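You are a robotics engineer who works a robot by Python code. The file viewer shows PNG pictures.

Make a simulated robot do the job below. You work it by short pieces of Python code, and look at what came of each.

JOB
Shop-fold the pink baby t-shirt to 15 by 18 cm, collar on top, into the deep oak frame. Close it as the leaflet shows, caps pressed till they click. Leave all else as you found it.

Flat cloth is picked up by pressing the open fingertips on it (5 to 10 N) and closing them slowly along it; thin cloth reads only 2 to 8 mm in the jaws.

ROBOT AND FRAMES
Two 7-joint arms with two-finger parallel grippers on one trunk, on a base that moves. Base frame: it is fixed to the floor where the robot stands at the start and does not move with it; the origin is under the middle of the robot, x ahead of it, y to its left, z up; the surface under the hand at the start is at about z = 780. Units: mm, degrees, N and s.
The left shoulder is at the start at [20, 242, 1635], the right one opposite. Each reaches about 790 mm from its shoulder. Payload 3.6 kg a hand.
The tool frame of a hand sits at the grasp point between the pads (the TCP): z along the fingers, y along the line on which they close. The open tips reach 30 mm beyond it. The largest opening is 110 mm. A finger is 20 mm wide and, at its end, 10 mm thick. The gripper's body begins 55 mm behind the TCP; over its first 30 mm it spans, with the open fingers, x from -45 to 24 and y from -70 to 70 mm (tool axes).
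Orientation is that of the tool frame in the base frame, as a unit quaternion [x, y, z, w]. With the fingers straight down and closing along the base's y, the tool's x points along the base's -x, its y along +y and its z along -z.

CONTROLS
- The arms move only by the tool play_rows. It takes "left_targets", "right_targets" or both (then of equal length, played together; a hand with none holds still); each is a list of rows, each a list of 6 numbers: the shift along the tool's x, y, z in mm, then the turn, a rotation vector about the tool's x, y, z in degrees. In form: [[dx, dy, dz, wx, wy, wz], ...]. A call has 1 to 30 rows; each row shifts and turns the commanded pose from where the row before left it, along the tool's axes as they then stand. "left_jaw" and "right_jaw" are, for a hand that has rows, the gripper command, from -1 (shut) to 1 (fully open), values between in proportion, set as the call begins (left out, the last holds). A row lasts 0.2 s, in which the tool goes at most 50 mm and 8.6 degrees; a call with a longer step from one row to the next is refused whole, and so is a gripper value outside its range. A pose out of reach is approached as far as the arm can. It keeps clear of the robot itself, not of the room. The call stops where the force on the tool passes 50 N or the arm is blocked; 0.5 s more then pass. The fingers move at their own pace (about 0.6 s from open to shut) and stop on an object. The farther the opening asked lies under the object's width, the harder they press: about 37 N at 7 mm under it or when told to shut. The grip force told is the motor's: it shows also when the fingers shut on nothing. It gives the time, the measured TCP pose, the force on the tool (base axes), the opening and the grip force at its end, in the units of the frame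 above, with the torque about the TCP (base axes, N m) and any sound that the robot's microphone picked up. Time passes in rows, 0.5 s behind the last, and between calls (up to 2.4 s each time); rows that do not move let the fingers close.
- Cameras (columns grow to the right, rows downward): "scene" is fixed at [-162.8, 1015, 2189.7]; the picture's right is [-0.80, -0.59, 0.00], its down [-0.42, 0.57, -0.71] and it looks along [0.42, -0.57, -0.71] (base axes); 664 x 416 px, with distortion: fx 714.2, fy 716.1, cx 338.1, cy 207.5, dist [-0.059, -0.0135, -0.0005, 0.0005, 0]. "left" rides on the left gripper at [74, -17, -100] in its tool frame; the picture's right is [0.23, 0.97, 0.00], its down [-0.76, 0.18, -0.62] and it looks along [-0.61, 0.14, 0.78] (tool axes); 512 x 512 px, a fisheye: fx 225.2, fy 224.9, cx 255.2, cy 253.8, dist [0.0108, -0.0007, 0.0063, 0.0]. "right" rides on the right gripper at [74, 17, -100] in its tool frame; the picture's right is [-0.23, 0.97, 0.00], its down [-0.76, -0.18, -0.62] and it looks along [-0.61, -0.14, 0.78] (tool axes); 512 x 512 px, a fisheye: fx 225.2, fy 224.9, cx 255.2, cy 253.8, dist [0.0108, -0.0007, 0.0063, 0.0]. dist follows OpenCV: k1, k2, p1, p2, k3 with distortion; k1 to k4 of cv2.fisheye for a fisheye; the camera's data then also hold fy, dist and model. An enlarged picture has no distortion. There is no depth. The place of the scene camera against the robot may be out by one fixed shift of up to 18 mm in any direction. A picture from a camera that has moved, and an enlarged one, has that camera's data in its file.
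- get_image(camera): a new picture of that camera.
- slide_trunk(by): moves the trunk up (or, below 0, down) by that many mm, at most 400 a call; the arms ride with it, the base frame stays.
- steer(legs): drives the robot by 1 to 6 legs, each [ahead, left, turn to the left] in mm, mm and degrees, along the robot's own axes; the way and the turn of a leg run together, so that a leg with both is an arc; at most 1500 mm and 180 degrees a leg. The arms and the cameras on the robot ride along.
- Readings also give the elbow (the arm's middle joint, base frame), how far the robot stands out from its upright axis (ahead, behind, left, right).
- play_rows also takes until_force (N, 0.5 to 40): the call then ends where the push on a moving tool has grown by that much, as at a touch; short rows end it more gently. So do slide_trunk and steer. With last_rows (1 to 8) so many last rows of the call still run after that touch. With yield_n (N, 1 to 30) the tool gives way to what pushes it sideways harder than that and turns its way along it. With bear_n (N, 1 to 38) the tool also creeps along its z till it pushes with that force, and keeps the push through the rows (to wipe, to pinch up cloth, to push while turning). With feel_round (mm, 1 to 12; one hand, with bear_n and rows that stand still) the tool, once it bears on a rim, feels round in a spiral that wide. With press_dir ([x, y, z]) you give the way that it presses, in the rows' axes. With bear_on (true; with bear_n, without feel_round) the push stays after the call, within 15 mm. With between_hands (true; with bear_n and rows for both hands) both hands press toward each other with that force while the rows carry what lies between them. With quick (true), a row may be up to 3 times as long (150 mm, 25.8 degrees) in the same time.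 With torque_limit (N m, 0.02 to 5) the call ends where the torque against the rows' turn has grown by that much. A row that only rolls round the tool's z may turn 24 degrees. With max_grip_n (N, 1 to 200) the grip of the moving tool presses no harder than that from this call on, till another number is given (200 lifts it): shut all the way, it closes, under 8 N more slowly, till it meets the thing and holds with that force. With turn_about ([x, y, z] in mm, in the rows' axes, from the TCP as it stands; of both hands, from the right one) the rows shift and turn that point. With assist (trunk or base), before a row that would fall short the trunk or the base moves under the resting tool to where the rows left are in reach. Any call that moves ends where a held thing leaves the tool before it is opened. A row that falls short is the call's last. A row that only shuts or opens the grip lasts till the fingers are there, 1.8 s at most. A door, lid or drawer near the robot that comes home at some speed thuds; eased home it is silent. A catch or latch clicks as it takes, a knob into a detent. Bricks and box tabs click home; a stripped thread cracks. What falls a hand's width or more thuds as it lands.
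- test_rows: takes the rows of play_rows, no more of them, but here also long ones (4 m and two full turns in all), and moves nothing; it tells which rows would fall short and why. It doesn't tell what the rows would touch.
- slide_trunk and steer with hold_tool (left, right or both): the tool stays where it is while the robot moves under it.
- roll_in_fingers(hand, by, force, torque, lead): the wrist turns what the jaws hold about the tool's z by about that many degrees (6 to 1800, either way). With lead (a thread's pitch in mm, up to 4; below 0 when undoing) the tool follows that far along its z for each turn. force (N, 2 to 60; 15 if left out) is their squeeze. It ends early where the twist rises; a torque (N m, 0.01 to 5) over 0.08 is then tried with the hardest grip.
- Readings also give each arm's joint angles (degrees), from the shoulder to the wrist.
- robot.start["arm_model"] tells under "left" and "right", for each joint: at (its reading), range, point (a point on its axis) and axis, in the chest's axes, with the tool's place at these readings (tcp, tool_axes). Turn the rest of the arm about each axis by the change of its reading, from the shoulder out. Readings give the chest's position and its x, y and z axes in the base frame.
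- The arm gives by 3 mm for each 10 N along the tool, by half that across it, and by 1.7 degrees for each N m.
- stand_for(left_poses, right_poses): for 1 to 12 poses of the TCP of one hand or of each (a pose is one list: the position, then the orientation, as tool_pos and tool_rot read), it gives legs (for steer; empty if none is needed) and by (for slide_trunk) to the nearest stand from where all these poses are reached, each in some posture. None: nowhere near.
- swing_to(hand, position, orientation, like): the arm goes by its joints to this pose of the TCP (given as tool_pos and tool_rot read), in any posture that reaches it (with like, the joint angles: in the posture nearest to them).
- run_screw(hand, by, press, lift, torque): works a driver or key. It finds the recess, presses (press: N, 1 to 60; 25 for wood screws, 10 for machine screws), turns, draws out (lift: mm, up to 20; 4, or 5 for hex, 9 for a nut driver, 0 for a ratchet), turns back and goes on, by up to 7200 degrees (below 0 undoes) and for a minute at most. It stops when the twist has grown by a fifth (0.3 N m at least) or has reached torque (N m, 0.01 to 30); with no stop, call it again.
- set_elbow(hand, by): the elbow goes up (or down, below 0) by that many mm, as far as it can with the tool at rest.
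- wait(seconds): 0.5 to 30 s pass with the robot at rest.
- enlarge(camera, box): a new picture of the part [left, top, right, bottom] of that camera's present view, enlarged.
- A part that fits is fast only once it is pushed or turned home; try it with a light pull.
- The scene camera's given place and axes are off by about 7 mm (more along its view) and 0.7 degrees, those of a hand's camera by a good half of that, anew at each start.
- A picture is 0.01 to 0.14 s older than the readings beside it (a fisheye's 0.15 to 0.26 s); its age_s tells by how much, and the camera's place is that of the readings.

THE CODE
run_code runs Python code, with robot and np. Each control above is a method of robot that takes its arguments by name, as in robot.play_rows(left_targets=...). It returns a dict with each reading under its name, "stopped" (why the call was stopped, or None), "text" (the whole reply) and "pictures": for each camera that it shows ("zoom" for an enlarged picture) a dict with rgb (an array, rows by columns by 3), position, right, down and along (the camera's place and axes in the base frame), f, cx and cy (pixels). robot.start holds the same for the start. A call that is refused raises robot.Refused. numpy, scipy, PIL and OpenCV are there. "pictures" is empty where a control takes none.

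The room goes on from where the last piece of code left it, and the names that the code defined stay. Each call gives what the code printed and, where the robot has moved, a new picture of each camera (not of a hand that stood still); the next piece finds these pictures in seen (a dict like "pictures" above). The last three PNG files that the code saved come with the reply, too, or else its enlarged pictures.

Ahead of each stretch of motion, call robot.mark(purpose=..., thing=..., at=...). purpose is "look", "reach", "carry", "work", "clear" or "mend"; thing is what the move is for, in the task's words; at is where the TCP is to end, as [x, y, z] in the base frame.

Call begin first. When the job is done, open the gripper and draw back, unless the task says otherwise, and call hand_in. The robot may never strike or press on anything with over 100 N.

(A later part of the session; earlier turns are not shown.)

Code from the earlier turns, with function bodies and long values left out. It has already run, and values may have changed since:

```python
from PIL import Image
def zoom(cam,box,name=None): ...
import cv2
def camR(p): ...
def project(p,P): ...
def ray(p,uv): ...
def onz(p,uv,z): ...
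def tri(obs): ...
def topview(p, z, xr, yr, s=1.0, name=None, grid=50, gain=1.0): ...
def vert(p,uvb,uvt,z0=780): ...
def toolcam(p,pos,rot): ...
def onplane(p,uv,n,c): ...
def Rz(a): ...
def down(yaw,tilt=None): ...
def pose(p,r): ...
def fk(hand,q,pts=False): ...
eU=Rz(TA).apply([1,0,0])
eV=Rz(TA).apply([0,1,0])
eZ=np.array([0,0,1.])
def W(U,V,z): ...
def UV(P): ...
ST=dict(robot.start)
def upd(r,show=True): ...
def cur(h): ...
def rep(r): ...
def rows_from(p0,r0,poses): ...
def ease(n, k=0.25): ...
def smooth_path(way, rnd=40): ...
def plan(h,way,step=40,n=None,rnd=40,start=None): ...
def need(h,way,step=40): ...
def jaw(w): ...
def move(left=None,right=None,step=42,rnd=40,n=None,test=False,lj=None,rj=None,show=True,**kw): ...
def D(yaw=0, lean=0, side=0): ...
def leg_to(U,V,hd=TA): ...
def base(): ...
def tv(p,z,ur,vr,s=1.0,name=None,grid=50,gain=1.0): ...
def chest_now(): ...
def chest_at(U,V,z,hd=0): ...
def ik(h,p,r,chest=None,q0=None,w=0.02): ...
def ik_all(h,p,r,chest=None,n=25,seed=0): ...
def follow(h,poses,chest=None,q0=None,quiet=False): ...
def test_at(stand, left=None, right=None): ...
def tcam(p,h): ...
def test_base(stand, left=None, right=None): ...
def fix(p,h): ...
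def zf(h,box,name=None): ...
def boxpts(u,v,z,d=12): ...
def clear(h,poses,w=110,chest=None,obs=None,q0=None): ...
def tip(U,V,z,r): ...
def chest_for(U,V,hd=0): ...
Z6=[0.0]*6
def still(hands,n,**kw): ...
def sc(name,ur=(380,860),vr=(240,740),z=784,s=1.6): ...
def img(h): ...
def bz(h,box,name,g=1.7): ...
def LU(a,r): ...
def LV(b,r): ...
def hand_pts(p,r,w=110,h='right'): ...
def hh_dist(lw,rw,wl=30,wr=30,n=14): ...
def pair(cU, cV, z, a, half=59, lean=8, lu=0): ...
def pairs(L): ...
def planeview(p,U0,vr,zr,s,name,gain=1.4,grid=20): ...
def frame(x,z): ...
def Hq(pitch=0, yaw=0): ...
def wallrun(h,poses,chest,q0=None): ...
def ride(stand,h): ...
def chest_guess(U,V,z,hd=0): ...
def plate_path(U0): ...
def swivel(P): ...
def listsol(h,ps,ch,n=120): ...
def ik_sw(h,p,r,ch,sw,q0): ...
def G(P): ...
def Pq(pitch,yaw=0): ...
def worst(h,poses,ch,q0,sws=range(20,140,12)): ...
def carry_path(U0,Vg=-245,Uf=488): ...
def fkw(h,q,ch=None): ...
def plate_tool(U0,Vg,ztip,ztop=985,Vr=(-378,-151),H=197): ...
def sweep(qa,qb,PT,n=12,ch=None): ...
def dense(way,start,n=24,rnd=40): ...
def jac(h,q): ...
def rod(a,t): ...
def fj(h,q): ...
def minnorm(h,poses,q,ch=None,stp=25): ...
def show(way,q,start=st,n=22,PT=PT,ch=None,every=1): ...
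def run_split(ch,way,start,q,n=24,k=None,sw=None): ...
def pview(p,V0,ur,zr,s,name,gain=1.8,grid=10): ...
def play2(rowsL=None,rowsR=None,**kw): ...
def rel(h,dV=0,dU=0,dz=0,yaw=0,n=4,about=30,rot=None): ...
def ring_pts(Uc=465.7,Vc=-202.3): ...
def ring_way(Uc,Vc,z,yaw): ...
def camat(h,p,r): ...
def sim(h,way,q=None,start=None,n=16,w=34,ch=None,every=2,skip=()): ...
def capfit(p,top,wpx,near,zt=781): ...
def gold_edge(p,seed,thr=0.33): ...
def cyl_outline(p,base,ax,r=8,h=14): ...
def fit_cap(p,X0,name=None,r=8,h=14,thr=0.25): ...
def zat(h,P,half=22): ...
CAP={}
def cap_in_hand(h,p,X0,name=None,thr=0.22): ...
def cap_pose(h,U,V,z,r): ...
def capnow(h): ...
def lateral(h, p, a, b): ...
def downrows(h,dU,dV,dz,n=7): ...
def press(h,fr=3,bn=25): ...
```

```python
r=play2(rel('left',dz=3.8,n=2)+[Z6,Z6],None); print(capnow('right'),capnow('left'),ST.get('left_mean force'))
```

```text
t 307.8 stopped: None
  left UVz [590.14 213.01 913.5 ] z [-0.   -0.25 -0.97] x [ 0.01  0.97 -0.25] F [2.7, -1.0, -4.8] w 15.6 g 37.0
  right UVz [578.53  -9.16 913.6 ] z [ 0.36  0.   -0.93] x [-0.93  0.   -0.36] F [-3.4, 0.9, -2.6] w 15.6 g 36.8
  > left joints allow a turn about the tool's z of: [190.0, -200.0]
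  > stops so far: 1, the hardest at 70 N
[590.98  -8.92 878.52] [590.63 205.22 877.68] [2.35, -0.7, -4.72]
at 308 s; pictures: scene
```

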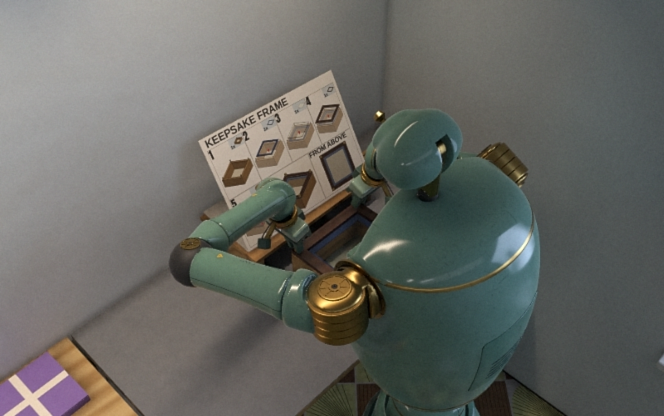

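```python
pr,rr=cur('right'); pl,rl=cur('left')
wr=[(pr+[0,0,35],rr),tip(600,-190,915,D(5,10)),tip(638,-302,850,D(10,0)),tip(640,-304,815,D(10,0))]
wl=[(pl+[0,0,35],rl),tip(492,282,925,D(-90,10))]
sim('right',wr+[tip(641,-304,783,D(10,0))],w=34,skip=('glass','torso'))
t_=move(right=wr+[tip(641,-304,783,D(10,0))],left=wl,test=True)
if 'every row' in t_['text']:
    robot.mark(purpose='reach',thing='third brass cap on the table',at=[float(x) for x in tip(641,-304,783,D(10,0))[0]])
    n=need('right',wr,42)
    r=play2([Z6]*2+list(plan('left',wl,n=8,rnd=20)),[Z6]*2+list(plan('right',wr,n=n,rnd=22)),left_jaw=jaw(34),right_jaw=jaw(34))
    z3=zat('right',W(641,-304,788),24); f3=fit_cap(z3,(641,-304,780),'a.png'); print(f3)
    pL=img('left')
```

```text
1 [589.  -9. 894.] [  36.   43.  -41.  131.   83. -128.  102.] [ 361. -237. 1001.] lea 40/104 sta 38/126 wal 333/112 box 19/108 rac 191/264 pin 16/101
3 [590. -27. 918.] [  39.   47.  -39.  132.   91. -130.  103.] [ 365. -252. 1020.] lea 47/110 sta 51/145 wal 315/96 box 42/132 rac 188/270 pin 27/123
5 [594. -88. 918.] [  35.   54.  -29.  127.   96. -123.   87.] [ 336. -283. 1041.] lea 40/96 sta 48/143 wal 252/65 box 58/147 rac 149/240 pin 57/139
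7 [ 598. -151.  916.] [  30.   61.  -21.  120.  100. -118.   72.] [ 313. -304. 1062.] lea 44/95 sta 46/142 wal 187/44 box 110/178 rac 126/220 pin 116/173
9 [ 607. -210.  903.] [  29.   62.  -18.  108.  103. -117.   58.] [ 308. -309. 1067.] lea 80/110 sta 72/146 wal 127/40 box 163/209 rac 108/199 pin 173/207
11 [ 625. -263.  872.] [  33.   57.  -18.   91.  101. -120.   44.] [ 326. -295. 1055.] lea 108/133 sta 115/152 wal 75/48 box 204/234 rac 72/161 pin 209/237
13 [ 638. -301.  832.] [  37.   51.  -19.   75.   94. -118.   29.] [ 350. -275. 1040.] lea 141/158 sta 130/160 wal 37/50 box 229/233 rac 35/116 pin 239/228
15 [ 641. -304.  792.] [  36.   48.  -19.   69.   86. -111.   22.] [ 354. -262. 1025.] lea 144/158 sta 128/149 wal 34/49 box 227/219 rac 27/77 pin 241/215
16 [ 641. -304.  783.] [  36.   47.  -19.   67.   85. -109.   21.] [ 356. -259. 1022.] lea 144/158 sta 128/147 wal 35/49 box 227/217 rac 27/69 pin 241/212
13 rows: every row is in reach
t 312.2 stopped: None
  left UVz [490.94 286.57 956.  ] z [-0.   -0.18 -0.98] x [-0.    0.98 -0.18] F [0.3, 0.2, -0.4] w 33.6 g 0.1
  right UVz [ 640.01 -304.77  844.8 ] z [ 0.01 -0.   -1.  ] x [-0.99 -0.17 -0.01] F [-0.4, -0.2, -0.6] w 33.6 g 0.0
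  > left joints allow a turn about the tool's z of: [210.0, -150.0]
  > right joints allow a turn about the tool's z of: [140.0, -190.0]
  > stops so far: 1, the hardest at 70 N
(array([ 641.31, -303.64,  783.59]), np.float64(1.0880703212646825))
at 312 s; pictures: scene, right, left, a.png
```

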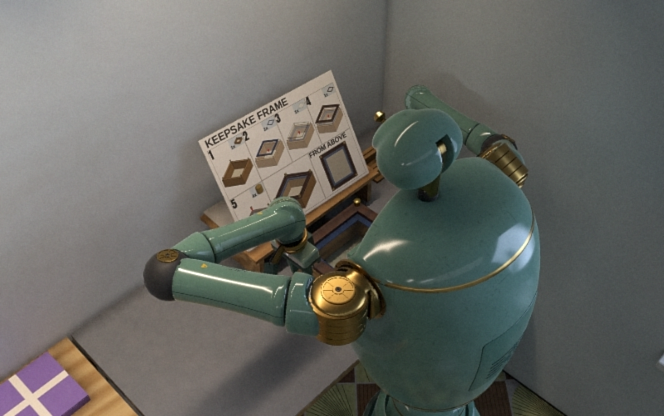

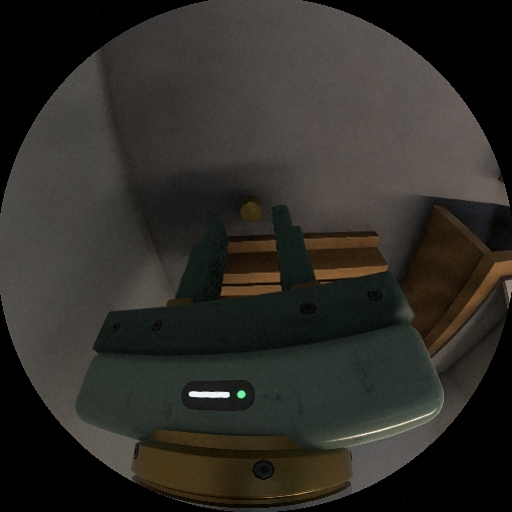

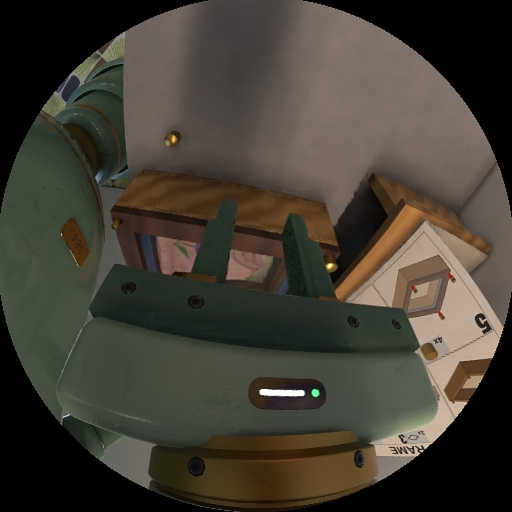

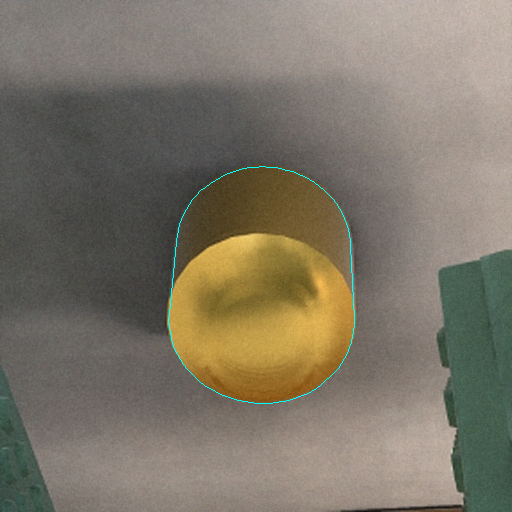

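```python
r=move(right=[tip(641.8,-303.8,786,D(10,0))],n=5,until_force=5)
z3=zat('right',W(641.5,-304,788),24); f3=fit_cap(z3,f3[0],'a.png'); print(f3)
p,r_=cur('right'); off=r_.inv().apply(W(*f3[0])-p); print(off)
if not r['stopped'] and abs(off[0])<4 and abs(off[1])<3 and off[2]>31.5:
    r=still(['right'],1,right_jaw=-1,max_grip_n=40)
    z3=zat('right',W(641.5,-304,788),24); cap_in_hand('right',z3,(f3[0][0],f3[0][1],f3[0][2]),'b.png')
```

```text
t 314.0 stopped: None
  left UVz [490.94 286.57 956.  ] z [-0.   -0.18 -0.98] x [-0.    0.98 -0.18] F [0.2, 0.1, -0.4] w 33.6 g 0.0
  right UVz [ 642.16 -302.6   816.1 ] z [-0.01  0.   -1.  ] x [-0.98 -0.18  0.01] F [-0.2, -0.3, -0.6] w 33.6 g 0.0
  > right joints allow a turn about the tool's z of: [150.0, -190.0]
  > stops so far: 1, the hardest at 70 N
(array([ 640.46, -303.51,  781.58]), np.float64(1.2491670153257657))
[ 1.64 -0.74 34.53]
t 314.5 stopped: None
  left UVz [490.94 286.57 956.  ] z [-0.   -0.18 -0.98] x [-0.    0.98 -0.18] F [0.3, 0.0, -0.4] w 33.6 g 0.1
  right UVz [ 642.5  -302.86  816.4 ] z [-0.01  0.   -1.  ] x [-0.98 -0.18  0.01] F [-0.6, -0.6, -0.2] w 15.6 g 37.2
  > right joints allow a turn about the tool's z of: [150.0, -190.0]
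  > stops so far: 1, the hardest at 70 N
right [ 641.25 -302.01  781.58] 2.435623419256342 (array([ 0.87,  0.9 , 34.83]), array([ 0.01,  0.  , -1.  ]))
at 315 s; pictures: scene, right, a.png, b.png
```

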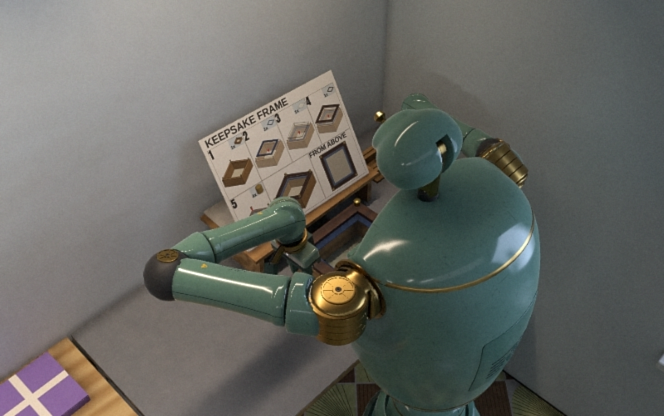

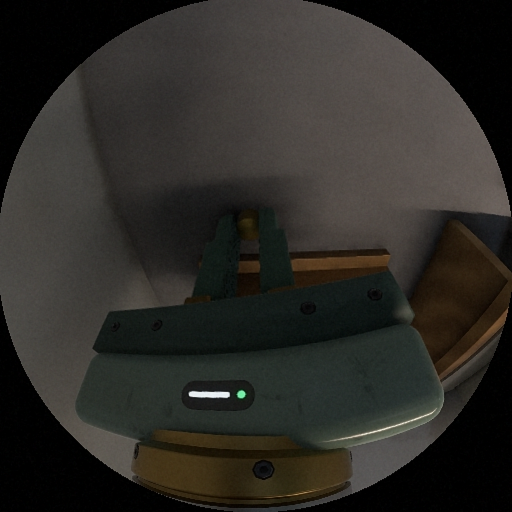

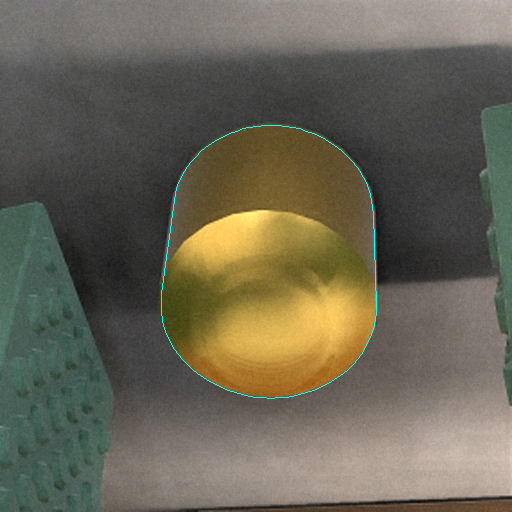

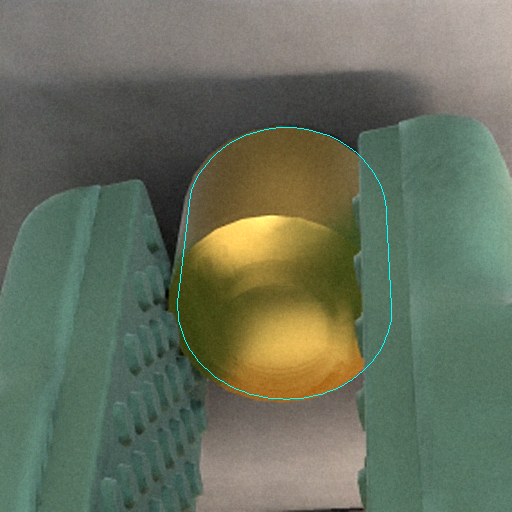

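```python
CAP['right']=(np.array([1.0,0.2,34.8]),CAP['right'][1])
wr=[cap_pose('right',636,-298,825,D(10,0)),cap_pose('right',540,-170,905,D(10,0)),cap_pose('right',468,-14,912,D(10,0))]
sim('right',wr,w=16,skip=('glass',),every=3)
t_=move(right=wr,test=True)
if 'every row' in t_['text']:
    robot.mark(purpose='carry',thing='third brass cap to the near right pin',at=[float(x) for x in cap_pose('right',345,-10,878,D(10,0))[0]])
    r=move(right=wr,rnd=30)
    if not r['stopped']:
        r=upd(robot.steer(legs=[[-120,0,0]])); print(ST['robot x, y, heading'],UV(np.array(ST['chest position'])))
        print(capnow('right'))
        zr=bz('right',[200,130,320,250],'a.png',2.6)
        z2=zat('left',W(381,277,788),24); f2=fit_cap(z2,(381,277,781),'b.png'); print(f2)
```

```text
1 [ 641. -302.  795.] [  37.   48.  -20.   69.   87. -111.   23.] [ 356. -263. 1028.] lea 142/157 sta 126/148 wal 37/51 box 226/221 rac 28/79 pin 239/216 tor 441/284
4 [ 619. -274.  845.] [  34.   55.  -20.   85.   99. -120.   38.] [ 332. -287. 1045.] lea 115/137 sta 109/144 wal 64/51 box 203/231 rac 59/134 pin 212/235 tor 402/298
7 [ 571. -210.  885.] [  28.   64.  -22.  108.  110. -123.   59.] [ 303. -312. 1073.] lea 91/114 sta 92/137 wal 128/36 box 161/197 rac 121/191 pin 161/197 tor 319/314
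10 [ 527. -139.  911.] [  32.   67.  -28.  126.  116. -125.   79.] [ 305. -319. 1088.] lea 101/125 sta 103/156 wal 199/30 box 104/169 rac 176/240 pin 126/171 tor 234/279
13 [489. -57. 915.] [  42.   60.  -43.  137.  119. -133.  103.] [ 341. -297. 1070.] lea 131/158 sta 136/180 wal 281/51 box 45/141 rac 236/288 pin 104/155 tor 147/197
16 [469. -14. 917.] [  49.   54.  -52.  141.  121. -137.  117.] [ 372. -276. 1061.] lea 152/180 sta 155/194 wal 324/72 box 45/140 rac 274/319 pin 115/163 tor 102/156
12 rows: every row is in reach
t 317.3 stopped: None
  left UVz [491.02 286.68 955.9 ] z [-0.   -0.18 -0.98] x [-0.    0.98 -0.18] F [0.2, 0.1, 0.0] w 33.6 g 0.0
  right UVz [468.53 -13.4  945.7 ] z [-0.01  0.   -1.  ] x [-0.98 -0.18  0.01] F [0.1, -0.1, -0.8] w 15.6 g 36.6
  > right joints allow a turn about the tool's z of: [60.0, -300.0]
  > stops so far: 1, the hardest at 70 N
t 319.1 stopped: None
  left UVz [371.66 286.43 955.7 ] z [-0.   -0.18 -0.98] x [-0.    0.98 -0.18] F [0.2, 0.1, -0.6] w 33.6 g 0.0
  right UVz [349.24 -14.24 946.  ] z [-0.  0. -1.] x [-0.98 -0.17  0.  ] F [0.0, -0.3, -0.6] w 15.6 g 36.7
  > stops so far: 1, the hardest at 70 N
[62.6, 197.7, -7.1] [  86.27  204.13 1204.2 ]
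[348.14 -14.16 911.2 ]
(array([382.25, 273.6 , 788.4 ]), np.float64(0.7339236624875479))
at 319 s; pictures: scene, right, left, a.png, b.png
```

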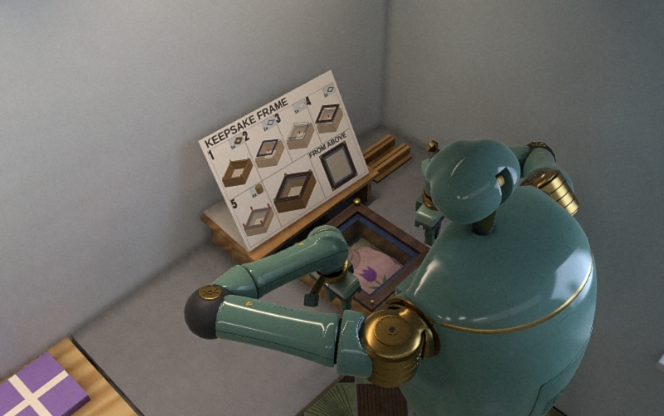

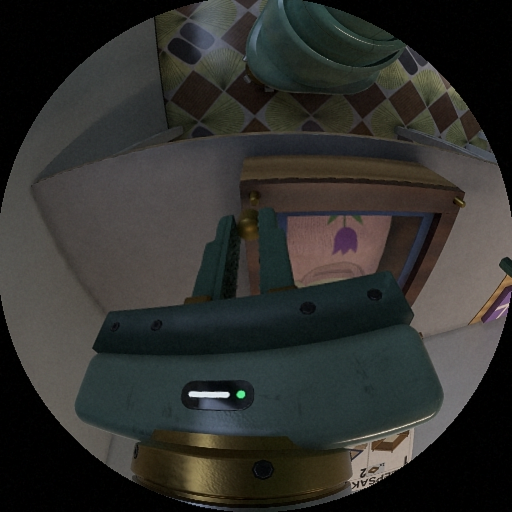

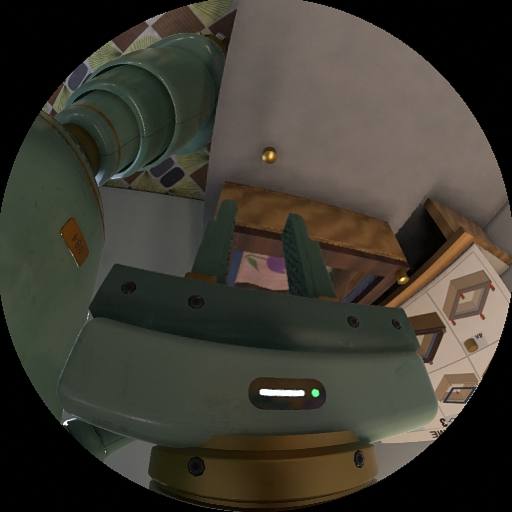

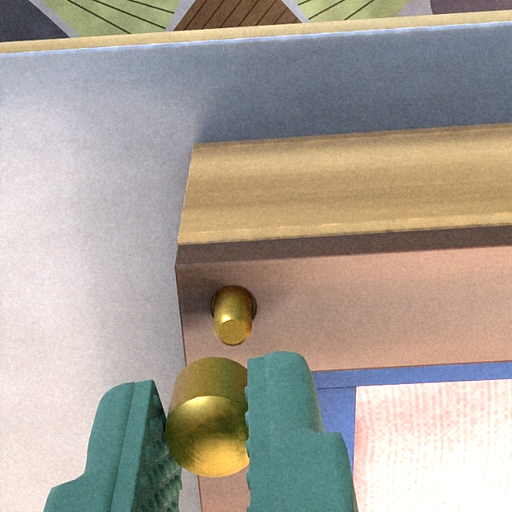

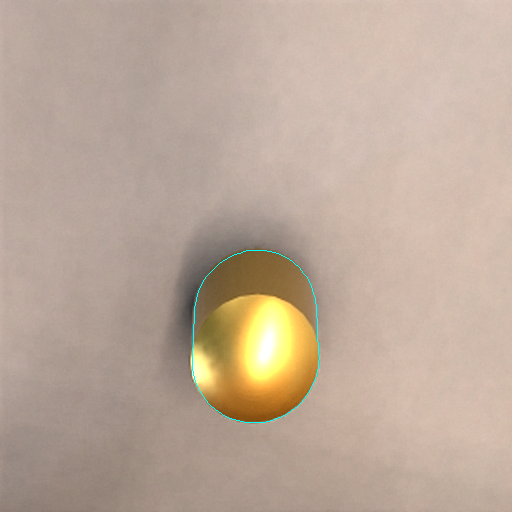

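```python
for z in(888,890,892): print(np.round(UV(onz(zr,(233,331),z)),1))
print('table z',[round(onplane(zr,(193,143),eU,UV(onz(zr,(175,266),z))[0])[2],1) for z in(874,876,878)])
X=UV(onz(zr,(233,331),890.3)); RR=cur('right')[1]; RL=D(-90,10)
robot.mark(purpose='reach',thing='last brass cap on the table',at=[float(x) for x in tip(383,271,787,RL)[0]])
wl=[tip(383,276,850,RL),tip(383,272,806,RL)]; wr=[cap_pose('right',X[0],X[1],894.5,RR)]
t_=move(right=wr,left=wl,test=True)
if 'every row' in t_['text']:
    r=move(right=wr,left=wl,n=6,rnd=20)
    z2=zat('left',W(383,271,788),24); f2=fit_cap(z2,(383,271,782),'b.png'); print(f2,capnow('right'))
    zr=bz('right',[222,180,278,236],'a.png',2.6)
```

```text
[346.3 -10.  888. ]
[345.4 -10.  890. ]
[344.4  -9.9 892. ]
table z [np.float64(774.7), np.float64(777.9), np.float64(781.0)]
4 rows: every row is in reach
t 320.8 stopped: None
  left UVz [382.78 277.11 835.3 ] z [-0.   -0.17 -0.99] x [-0.    0.99 -0.17] F [0.0, 0.2, -0.3] w 33.6 g 0.1
  right UVz [346.22  -9.38 929.8 ] z [-0.  0. -1.] x [-0.98 -0.17 -0.  ] F [0.0, -0.5, -0.5] w 15.6 g 36.9
  > left joints allow a turn about the tool's z of: [200.0, -140.0]
  > right joints allow a turn about the tool's z of: [60.0, -300.0]
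  > stops so far: 1, the hardest at 70 N
(array([381.99, 271.4 , 782.35]), np.float64(1.000429806508071)) [345.19  -9.28 895.  ]
at 321 s; pictures: scene, right, left, b.png, a.png
```

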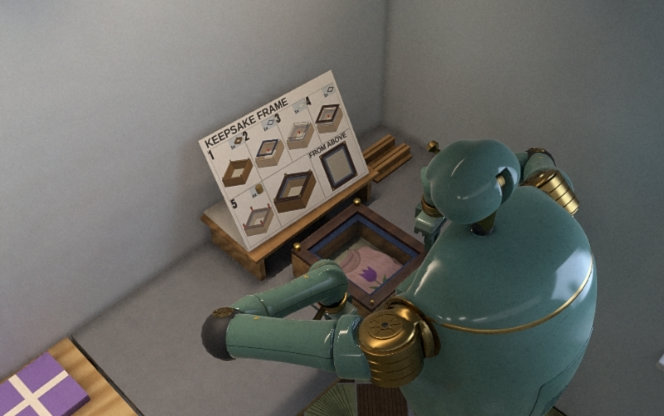

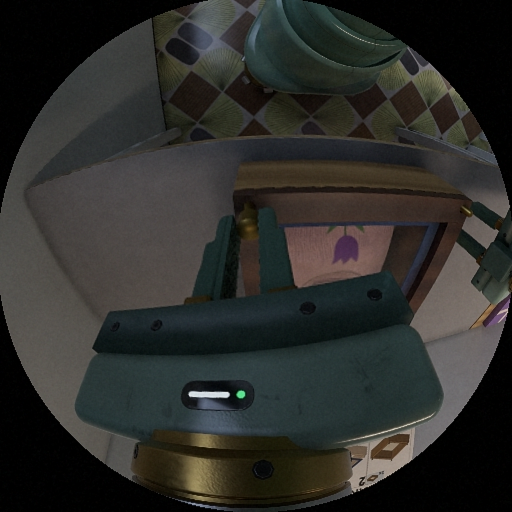

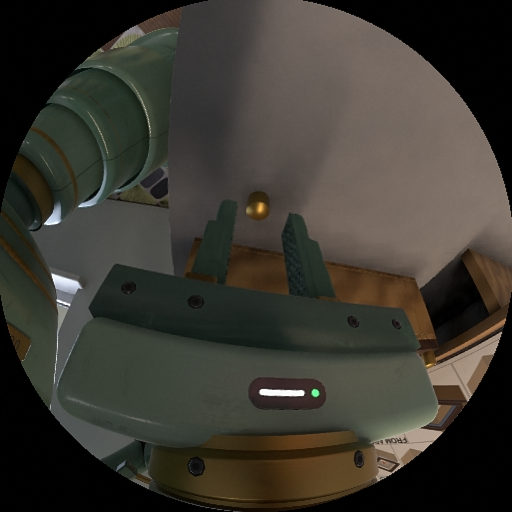

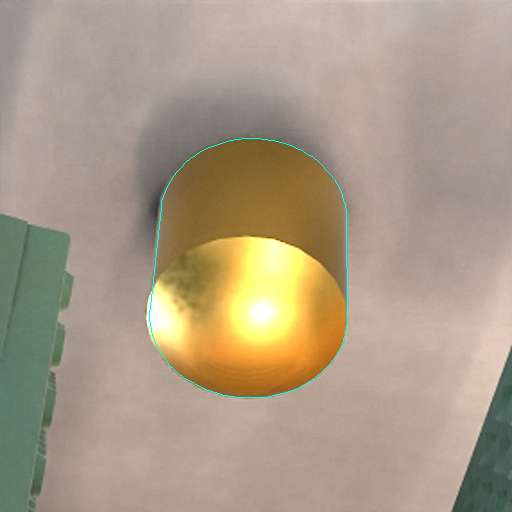

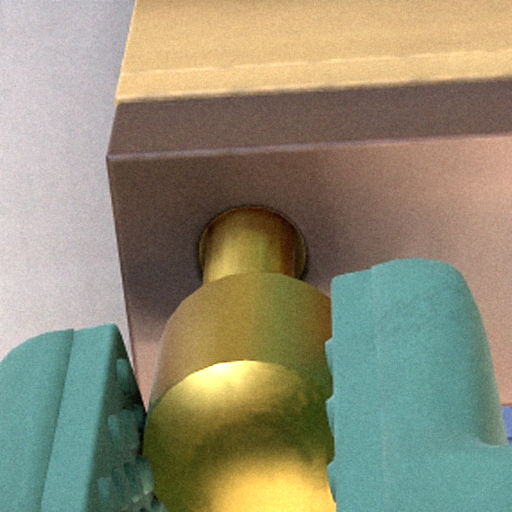

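```python
r=move(left=[tip(381.8,271,787.3,RL)],n=4,until_force=5)
z2=zat('left',W(382,271,788),24); f2=fit_cap(z2,f2[0]); p,r_=cur('left'); off=r_.inv().apply(W(*f2[0])-p); print(f2,off)
if not r['stopped'] and abs(off[0])<4.5 and abs(off[1])<3 and off[2]>33:
    r=still(['left'],1,left_jaw=-1,max_grip_n=40)
    z2=zat('left',W(382,271,788),24); cap_in_hand('left',z2,tuple(f2[0]),'b.png')
zr=bz('right',[222,180,278,236],'a.png',2.6)
def overlay(h,p,nm,zr_):
    I=np.clip(p['rgb']*2.2,0,255).astype(np.uint8).copy(); c=capnow(h)
    cv2.polylines(I,[cyl_outline(p,W(*c),cur(h)[1].apply(CAP[h][1])).round().astype(np.int32)],True,(0,255,255),1)
    cv2.polylines(I,[cyl_outline(p,W(c[0],c[1],zr_),eZ,3.95,13).round().astype(np.int32)],True,(0,255,0),1); Image.fromarray(I).save(nm)
overlay('right',zr,'a.png',878); print(capnow('right'))
```

```text
t 322.1 stopped: None
  left UVz [382.01 276.01 817.5 ] z [-0.   -0.17 -0.99] x [-0.    0.99 -0.17] F [0.3, 0.1, 0.2] w 33.6 g 0.2
  right UVz [346.01 -10.11 929.2 ] z [-0.  0. -1.] x [-0.98 -0.17 -0.  ] F [-0.4, -0.5, -0.6] w 15.6 g 37.0
  > left joints allow a turn about the tool's z of: [200.0, -150.0]
  > stops so far: 1, the hardest at 70 N
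(array([382.31, 270.75, 781.96]), np.float64(1.263153242279507)) [ 0.94  0.32 35.91]
t 322.7 stopped: None
  left UVz [381.65 276.47 816.9 ] z [-0.   -0.17 -0.99] x [-0.    0.99 -0.17] F [0.4, -0.1, 0.0] w 15.8 g 37.1
  right UVz [346.01 -10.11 929.2 ] z [-0.  0. -1.] x [-0.98 -0.17 -0.  ] F [-0.4, -0.5, -0.5] w 15.6 g 37.2
  > left joints allow a turn about the tool's z of: [200.0, -150.0]
  > stops so far: 1, the hardest at 70 N
left [382.23 271.69 781.96] 1.239521047515931 (array([ 1.31,  0.6 , 35.24]), array([-0.17, -0.  , -0.99]))
[344.98 -10.01 894.4 ]
at 323 s; pictures: scene, left, b.png, a.png
```

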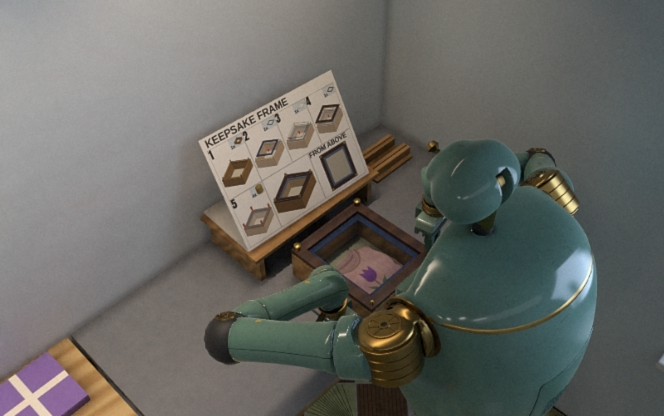

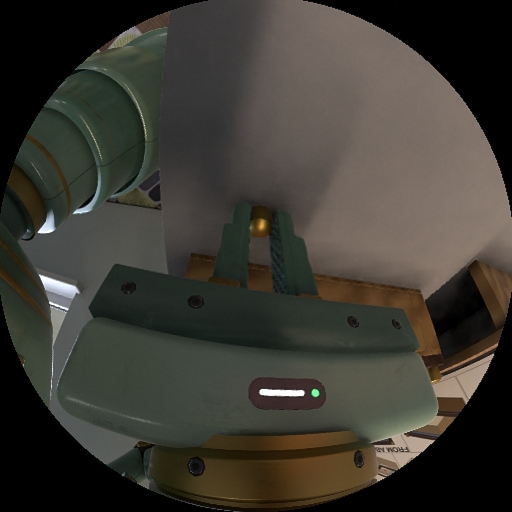

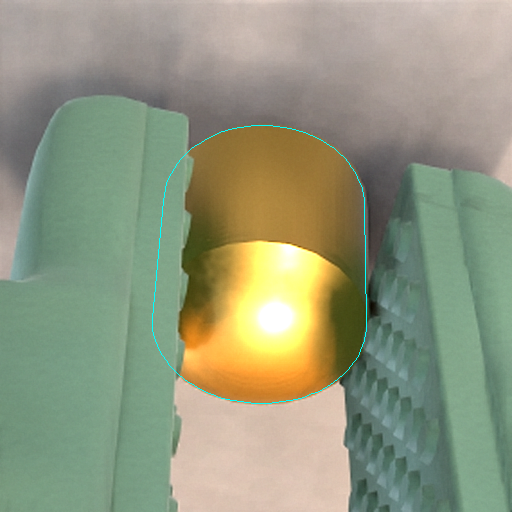

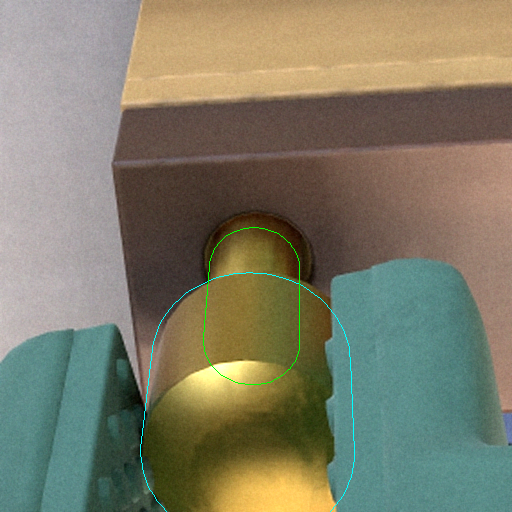

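```python
robot.mark(purpose='carry',thing='last brass cap to the near left pin',at=[float(x) for x in cap_pose('left',347,205,878,RL)[0]])
wl=[cap_pose('left',378,268,850,RL),cap_pose('left',365,250,908,RL),cap_pose('left',347,205,905,RL)]
t_=move(left=wl,test=True)
if 'every row' in t_['text']:
    r=move(left=wl,rnd=25,n=8); print(capnow('left'),capnow('right'))
    zl=bz('left',[200,130,320,250],'b.png',2.2)
```

```text
6 rows: every row is in reach
t 324.7 stopped: None
  left UVz [346.27 210.17 941.  ] z [-0.   -0.18 -0.98] x [-0.    0.98 -0.18] F [0.2, 0.1, -0.2] w 15.8 g 37.0
  right UVz [346.   -10.01 929.2 ] z [-0.  0. -1.] x [-0.98 -0.17 -0.  ] F [-0.5, -0.4, -0.6] w 15.6 g 37.1
  > left joints allow a turn about the tool's z of: [220.0, -130.0]
  > stops so far: 1, the hardest at 70 N
[346.86 205.19 906.09] [344.97  -9.92 894.4 ]
at 325 s; pictures: scene, left, b.png
```

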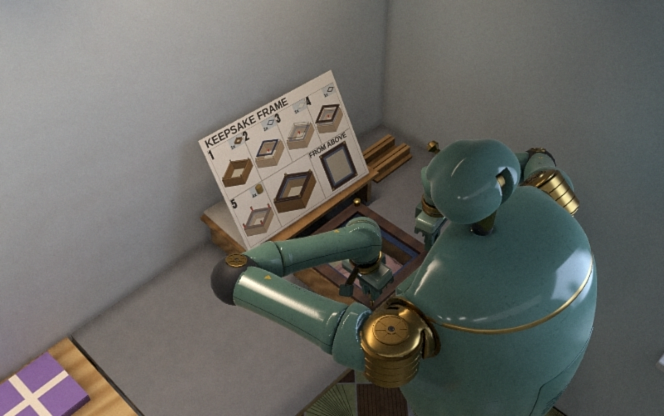

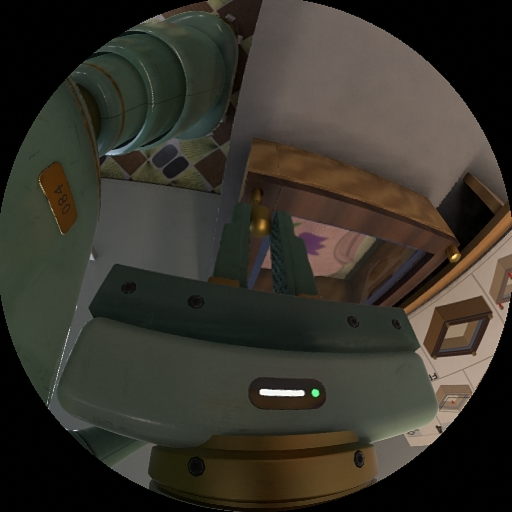

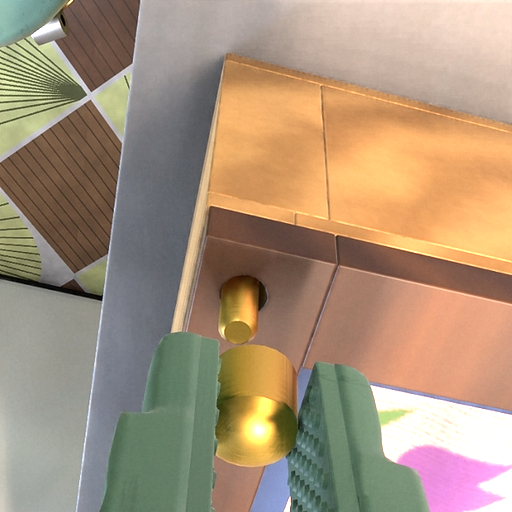

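```python
for z in(875,877,879): print(z,'w %.2f'%np.linalg.norm(onz(zl,(206,236),z)-onz(zl,(337,264),z)),np.round(UV(onz(zl,(237,331),z+13.3)),1),'table %.1f'%onplane(zl,(227,54),eV,UV(onz(zl,(206,236),z))[1])[2])
X=UV(onz(zl,(237,331),890.3)); RL=cur('left')[1]
r=move(left=[cap_pose('left',X[0],X[1],894,RL)],n=3); print(capnow('left'))
zl=bz('left',[232,178,288,234],'b.png',2.2); overlay('left',zl,'b.png',877)
zx=bz('right',[440,185,490,240],'c.png',2.6)
```

```text
875 w 26.84 [343.7 202.4 888.3] table 779.6
877 w 26.49 [343.4 203.8 890.3] table 782.8
879 w 26.13 [343.2 205.2 892.3] table 786.1
t 325.8 stopped: None
  left UVz [342.86 209.24 928.5 ] z [ 0.01 -0.17 -0.98] x [ 0.    0.98 -0.17] F [0.0, 0.0, -0.2] w 15.8 g 37.2
  right UVz [346.01 -10.11 929.2 ] z [-0.  0. -1.] x [-0.98 -0.17 -0.  ] F [-0.3, -0.6, -0.8] w 15.6 g 36.8
  > left joints allow a turn about the tool's z of: [220.0, -130.0]
  > stops so far: 1, the hardest at 70 N
[343.63 204.37 893.58]
at 326 s; pictures: scene, left, b.png, c.png
```

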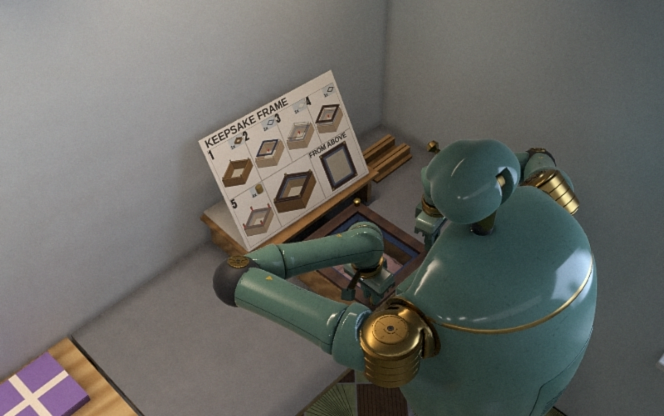

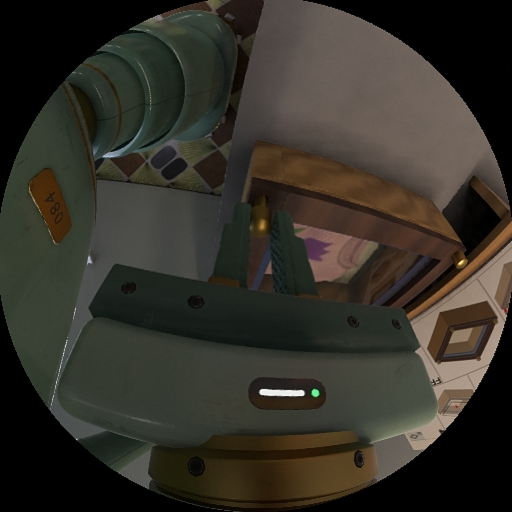

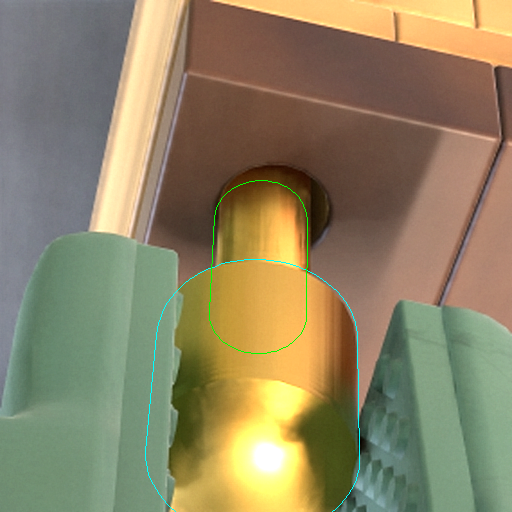

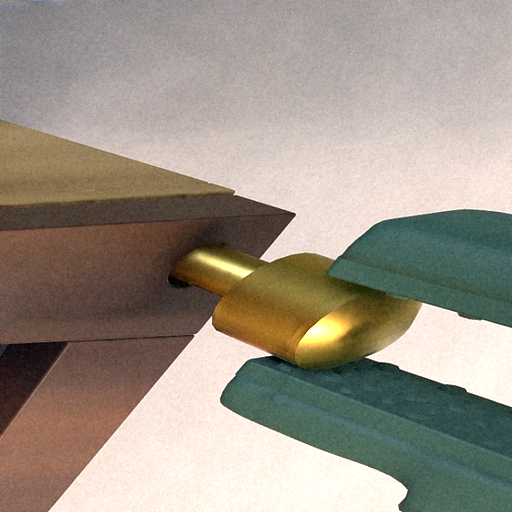

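```python
robot.mark(purpose='work',thing='press two brass caps onto the near pins',at=[float(x) for x in cap_pose('right',345,-10,878,RR)[0]])
r=play2(downrows('left',0.1,0,14.5),downrows('right',-0.2,0,14.5),until_force=5)
print('caps',capnow('right'),capnow('left'))
zr=bz('right',[222,180,278,236],'a.png',2.6); zl=bz('left',[232,178,288,234],'b.png',2.2)
```

```text
t 327.0 stopped: stopped in row 4 (right hand): the force on the tool changed by as much as was asked; the commanded pose now lies on the row's line, as far along as the tool got
  left UVz [342.58 209.01 926.4 ] z [ 0.   -0.17 -0.99] x [ 0.    0.99 -0.17] F [0.4, -0.9, 1.2] w 15.8 g 36.9
  right UVz [346.06  -9.7  926.8 ] z [-0.01  0.   -1.  ] x [-0.98 -0.17  0.01] F [0.0, -0.5, 0.3] w 15.6 g 37.3
  > left joints allow a turn about the tool's z of: [220.0, -130.0]
  > right joints allow a turn about the tool's z of: [60.0, -300.0]
  > stops so far: 1, the hardest at 70 N
  > stopped in row 4 (right hand): the force on the tool changed by as much as was asked; the commanded pose now lies on the row's line, as far along as the tool got
caps [344.6   -9.53 892.02] [343.19 204.38 891.44]
at 327 s; pictures: scene, a.png, b.png
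```

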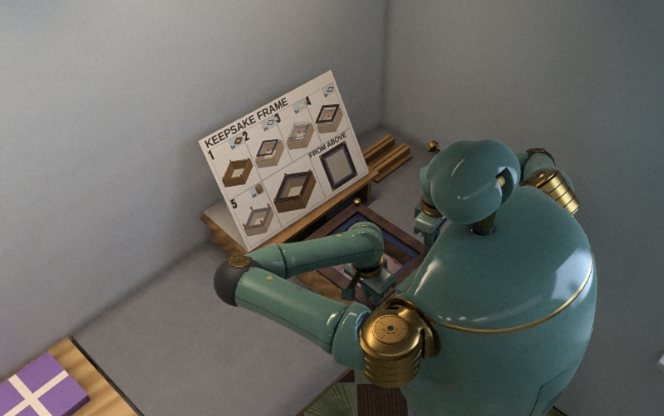

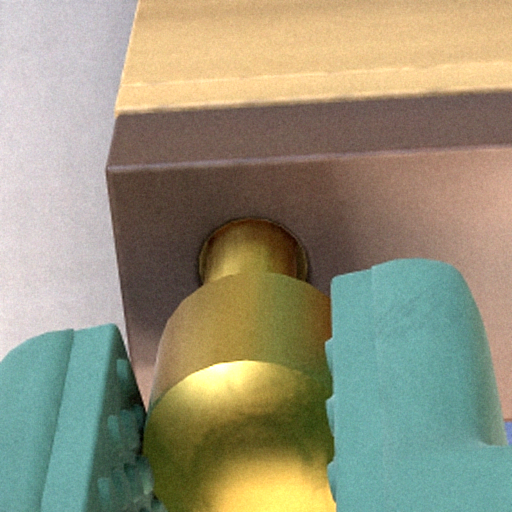

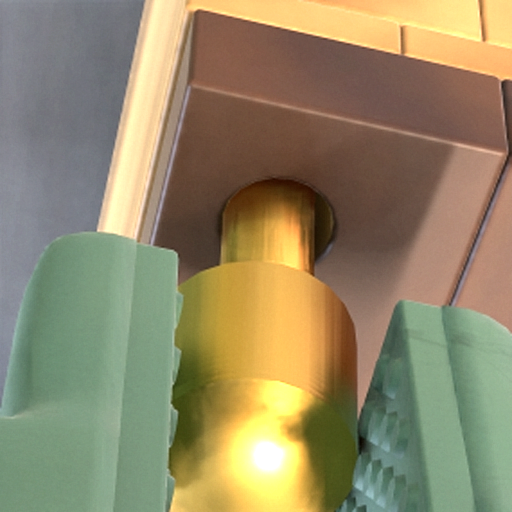

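```python
print(lateral('right',zr,(205,272),(297,266)),lateral('left',zl,(221,250),(314,250)))
rL=rel('left',dU=0.6,dV=0.3,dz=0.3,n=1)+rel('left',dz=-12,n=6); rR=rel('right',dU=-0.2,dV=-0.4,dz=0.3,n=1)+rel('right',dz=-12,n=6)
r=play2(rL,rR,until_force=9)
print('caps',capnow('right'),capnow('left'))
zr=bz('right',[222,180,278,236],'a.png',2.6); zl=bz('left',[232,178,288,234],'b.png',2.2)
```

```text
(array([-0.05, -0.43]), np.float64(8.011623035826213)) (array([0.7 , 0.16]), np.float64(7.7698009888168285))
t 328.5 stopped: stopped in row 5 (left hand): the force on the tool changed by as much as was asked; the commanded pose now lies on the row's line, as far along as the tool got
  left UVz [343.31 208.8  926.1 ] z [-0.   -0.17 -0.99] x [-0.    0.99 -0.17] F [0.3, -0.6, 0.9] w 15.6 g 36.6
  right UVz [345.07 -10.63 924.  ] z [-0.01  0.   -1.  ] x [-0.98 -0.17  0.01] F [-1.8, -0.1, -0.8] w 15.6 g 36.9
  > left joints allow a turn about the tool's z of: [220.0, -130.0]
  > right joints allow a turn about the tool's z of: [60.0, -300.0]
  > stops so far: 1, the hardest at 70 N
  > stopped in row 5 (left hand): the force on the tool changed by as much as was asked; the commanded pose now lies on the row's line, as far along as the tool got
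caps [343.55 -10.54 889.22] [343.87 204.21 891.14]
at 328 s; pictures: scene, a.png, b.png
```

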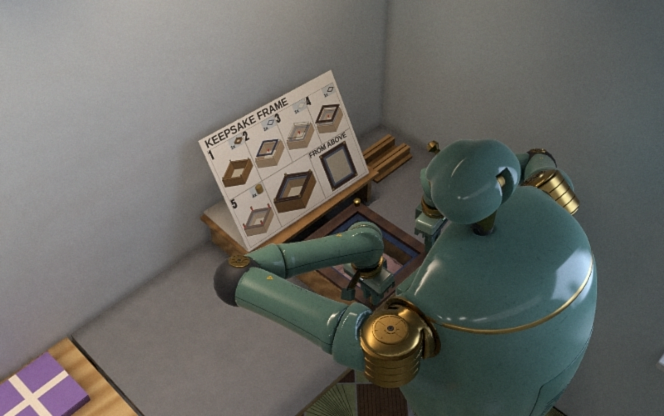

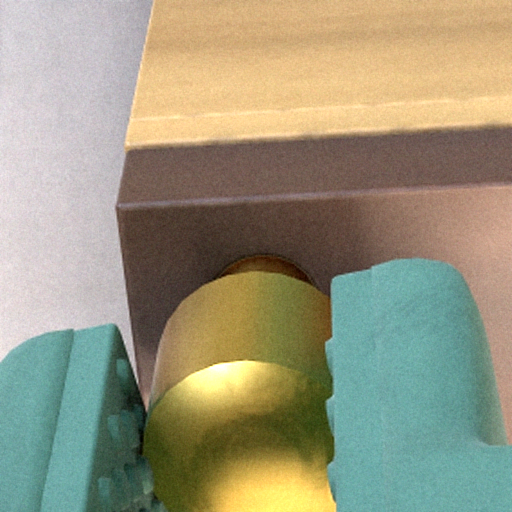

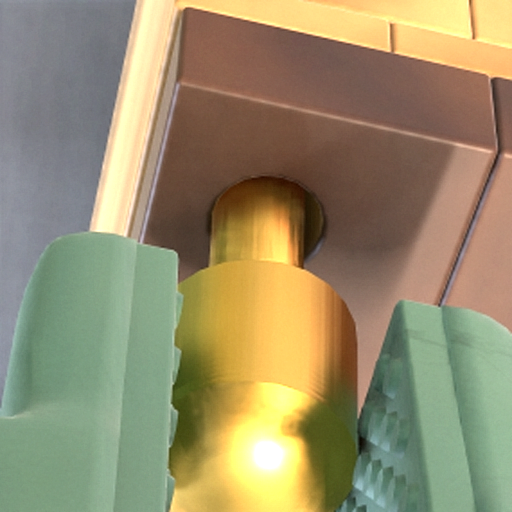

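```python
r=upd(robot.play_rows(right_targets=rel('right',dU=-0.3,dz=-19,n=8),until_force=21)); print('right',capnow('right'))
zr=bz('right',[222,180,278,236],'a.png',2.6)
```

```text
t 330.6 stopped: stopped in row 8 (right hand): the force on the tool changed by as much as was asked; the commanded pose now lies on the row's line, as far along as the tool got
  left UVz [342.98 209.06 926.1 ] z [ 0.   -0.17 -0.99] x [-0.    0.99 -0.17] F [0.0, -0.2, 0.4] w 15.6 g 37.3
  right UVz [344.76 -10.56 914.1 ] z [-0.01  0.   -1.  ] x [-0.98 -0.17  0.01] F [-2.8, 0.8, 1.1] w 15.6 g 36.9
  > right joints allow a turn about the tool's z of: [60.0, -300.0]
  > heard: snap
  > stops so far: 1, the hardest at 70 N
  > stopped in row 8 (right hand): the force on the tool changed by as much as was asked; the commanded pose now lies on the row's line, as far along as the tool got
right [343.23 -10.41 879.32]
at 331 s; pictures: scene, right, a.png
```

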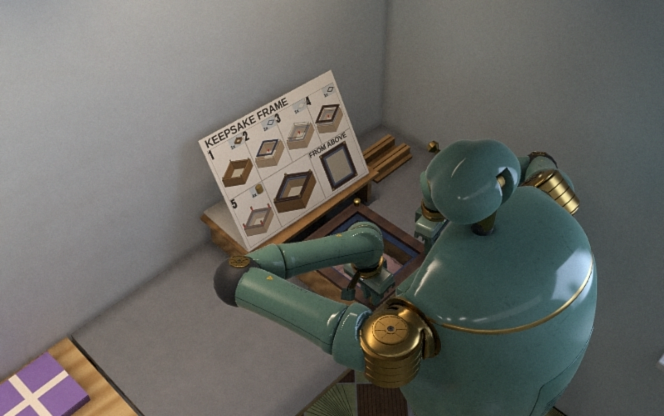

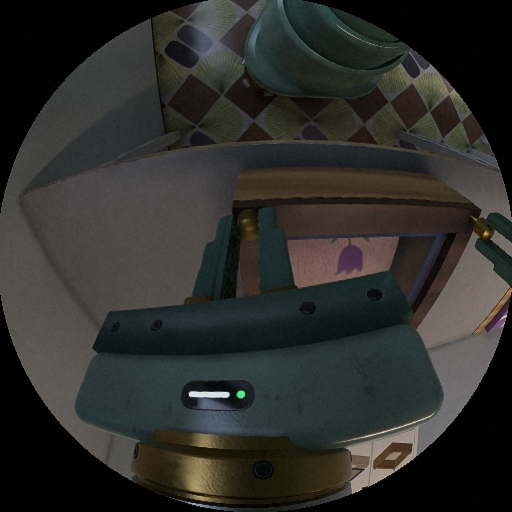

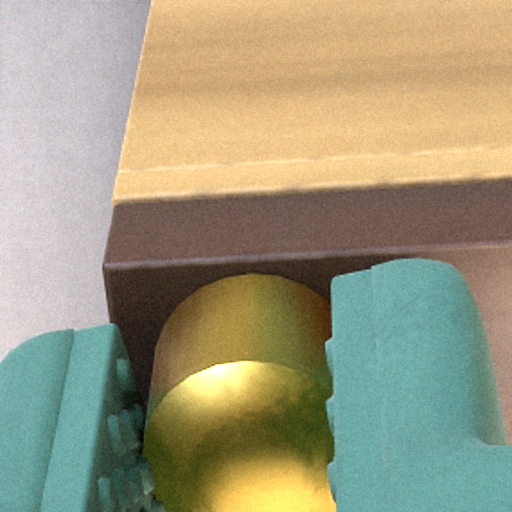

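```python
r=upd(robot.play_rows(left_targets=rel('left',dV=1.3,dz=0.6,n=1)+[Z6]+rel('left',dz=-11,n=6),until_force=9)); print('left',capnow('left'))
zl=bz('left',[232,178,288,234],'b.png',2.2)
```

```text
t 332.5 stopped: None
  left UVz [343.18 210.69 915.6 ] z [-0.   -0.17 -0.99] x [-0.    0.99 -0.17] F [0.3, 1.1, -0.3] w 15.6 g 36.4
  right UVz [344.76 -10.56 914.1 ] z [-0.02  0.   -1.  ] x [-0.98 -0.17  0.02] F [-3.0, 0.7, 0.9] w 15.6 g 36.9
  > left joints allow a turn about the tool's z of: [220.0, -130.0]
  > stops so far: 1, the hardest at 70 N
left [343.74 206.11 880.64]
at 332 s; pictures: scene, left, b.png
```

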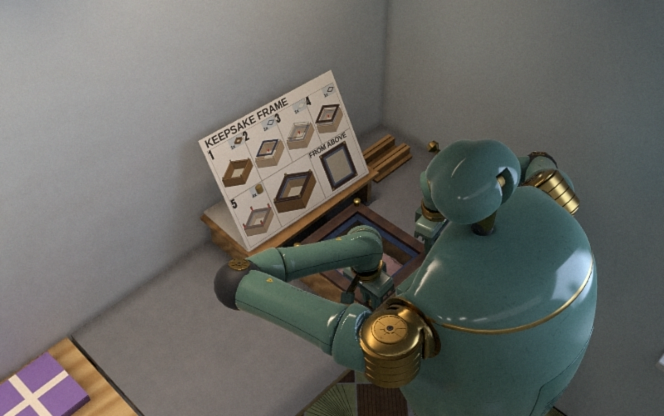

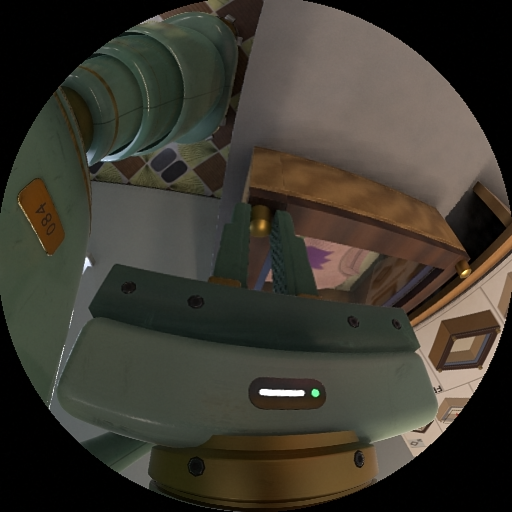

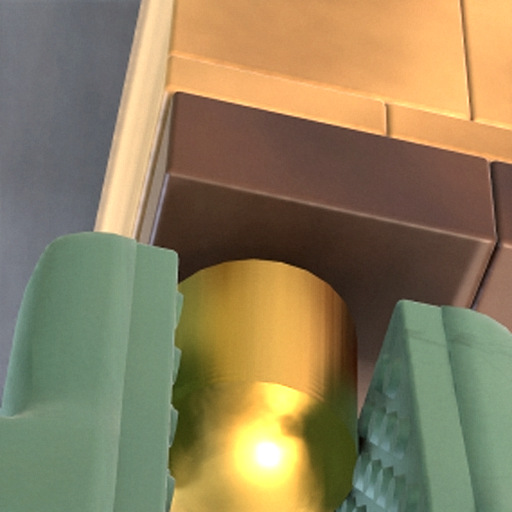

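```python
r=upd(robot.play_rows(left_targets=rel('left',dz=-13,n=6),until_force=21)); print('left',capnow('left'))
zl=bz('left',[232,178,288,234],'b.png',2.2)
```

```text
t 334.1 stopped: stopped in row 5 (left hand): the force on the tool changed by as much as was asked; the commanded pose now lies on the row's line, as far along as the tool got
  left UVz [343.26 210.9  913.5 ] z [-0.   -0.17 -0.99] x [ 0.    0.99 -0.17] F [-1.6, 2.1, 0.9] w 15.6 g 36.7
  right UVz [345.   -10.94 914.1 ] z [-0.01  0.   -1.  ] x [-0.98 -0.17  0.01] F [-2.0, 1.3, 0.6] w 15.6 g 37.2
  > left joints allow a turn about the tool's z of: [210.0, -130.0]
  > heard: snap
  > stops so far: 1, the hardest at 70 N
  > stopped in row 5 (left hand): the force on the tool changed by as much as was asked; the commanded pose now lies on the row's line, as far along as the tool got
left [343.82 206.12 878.56]
at 334 s; pictures: scene, b.png
```

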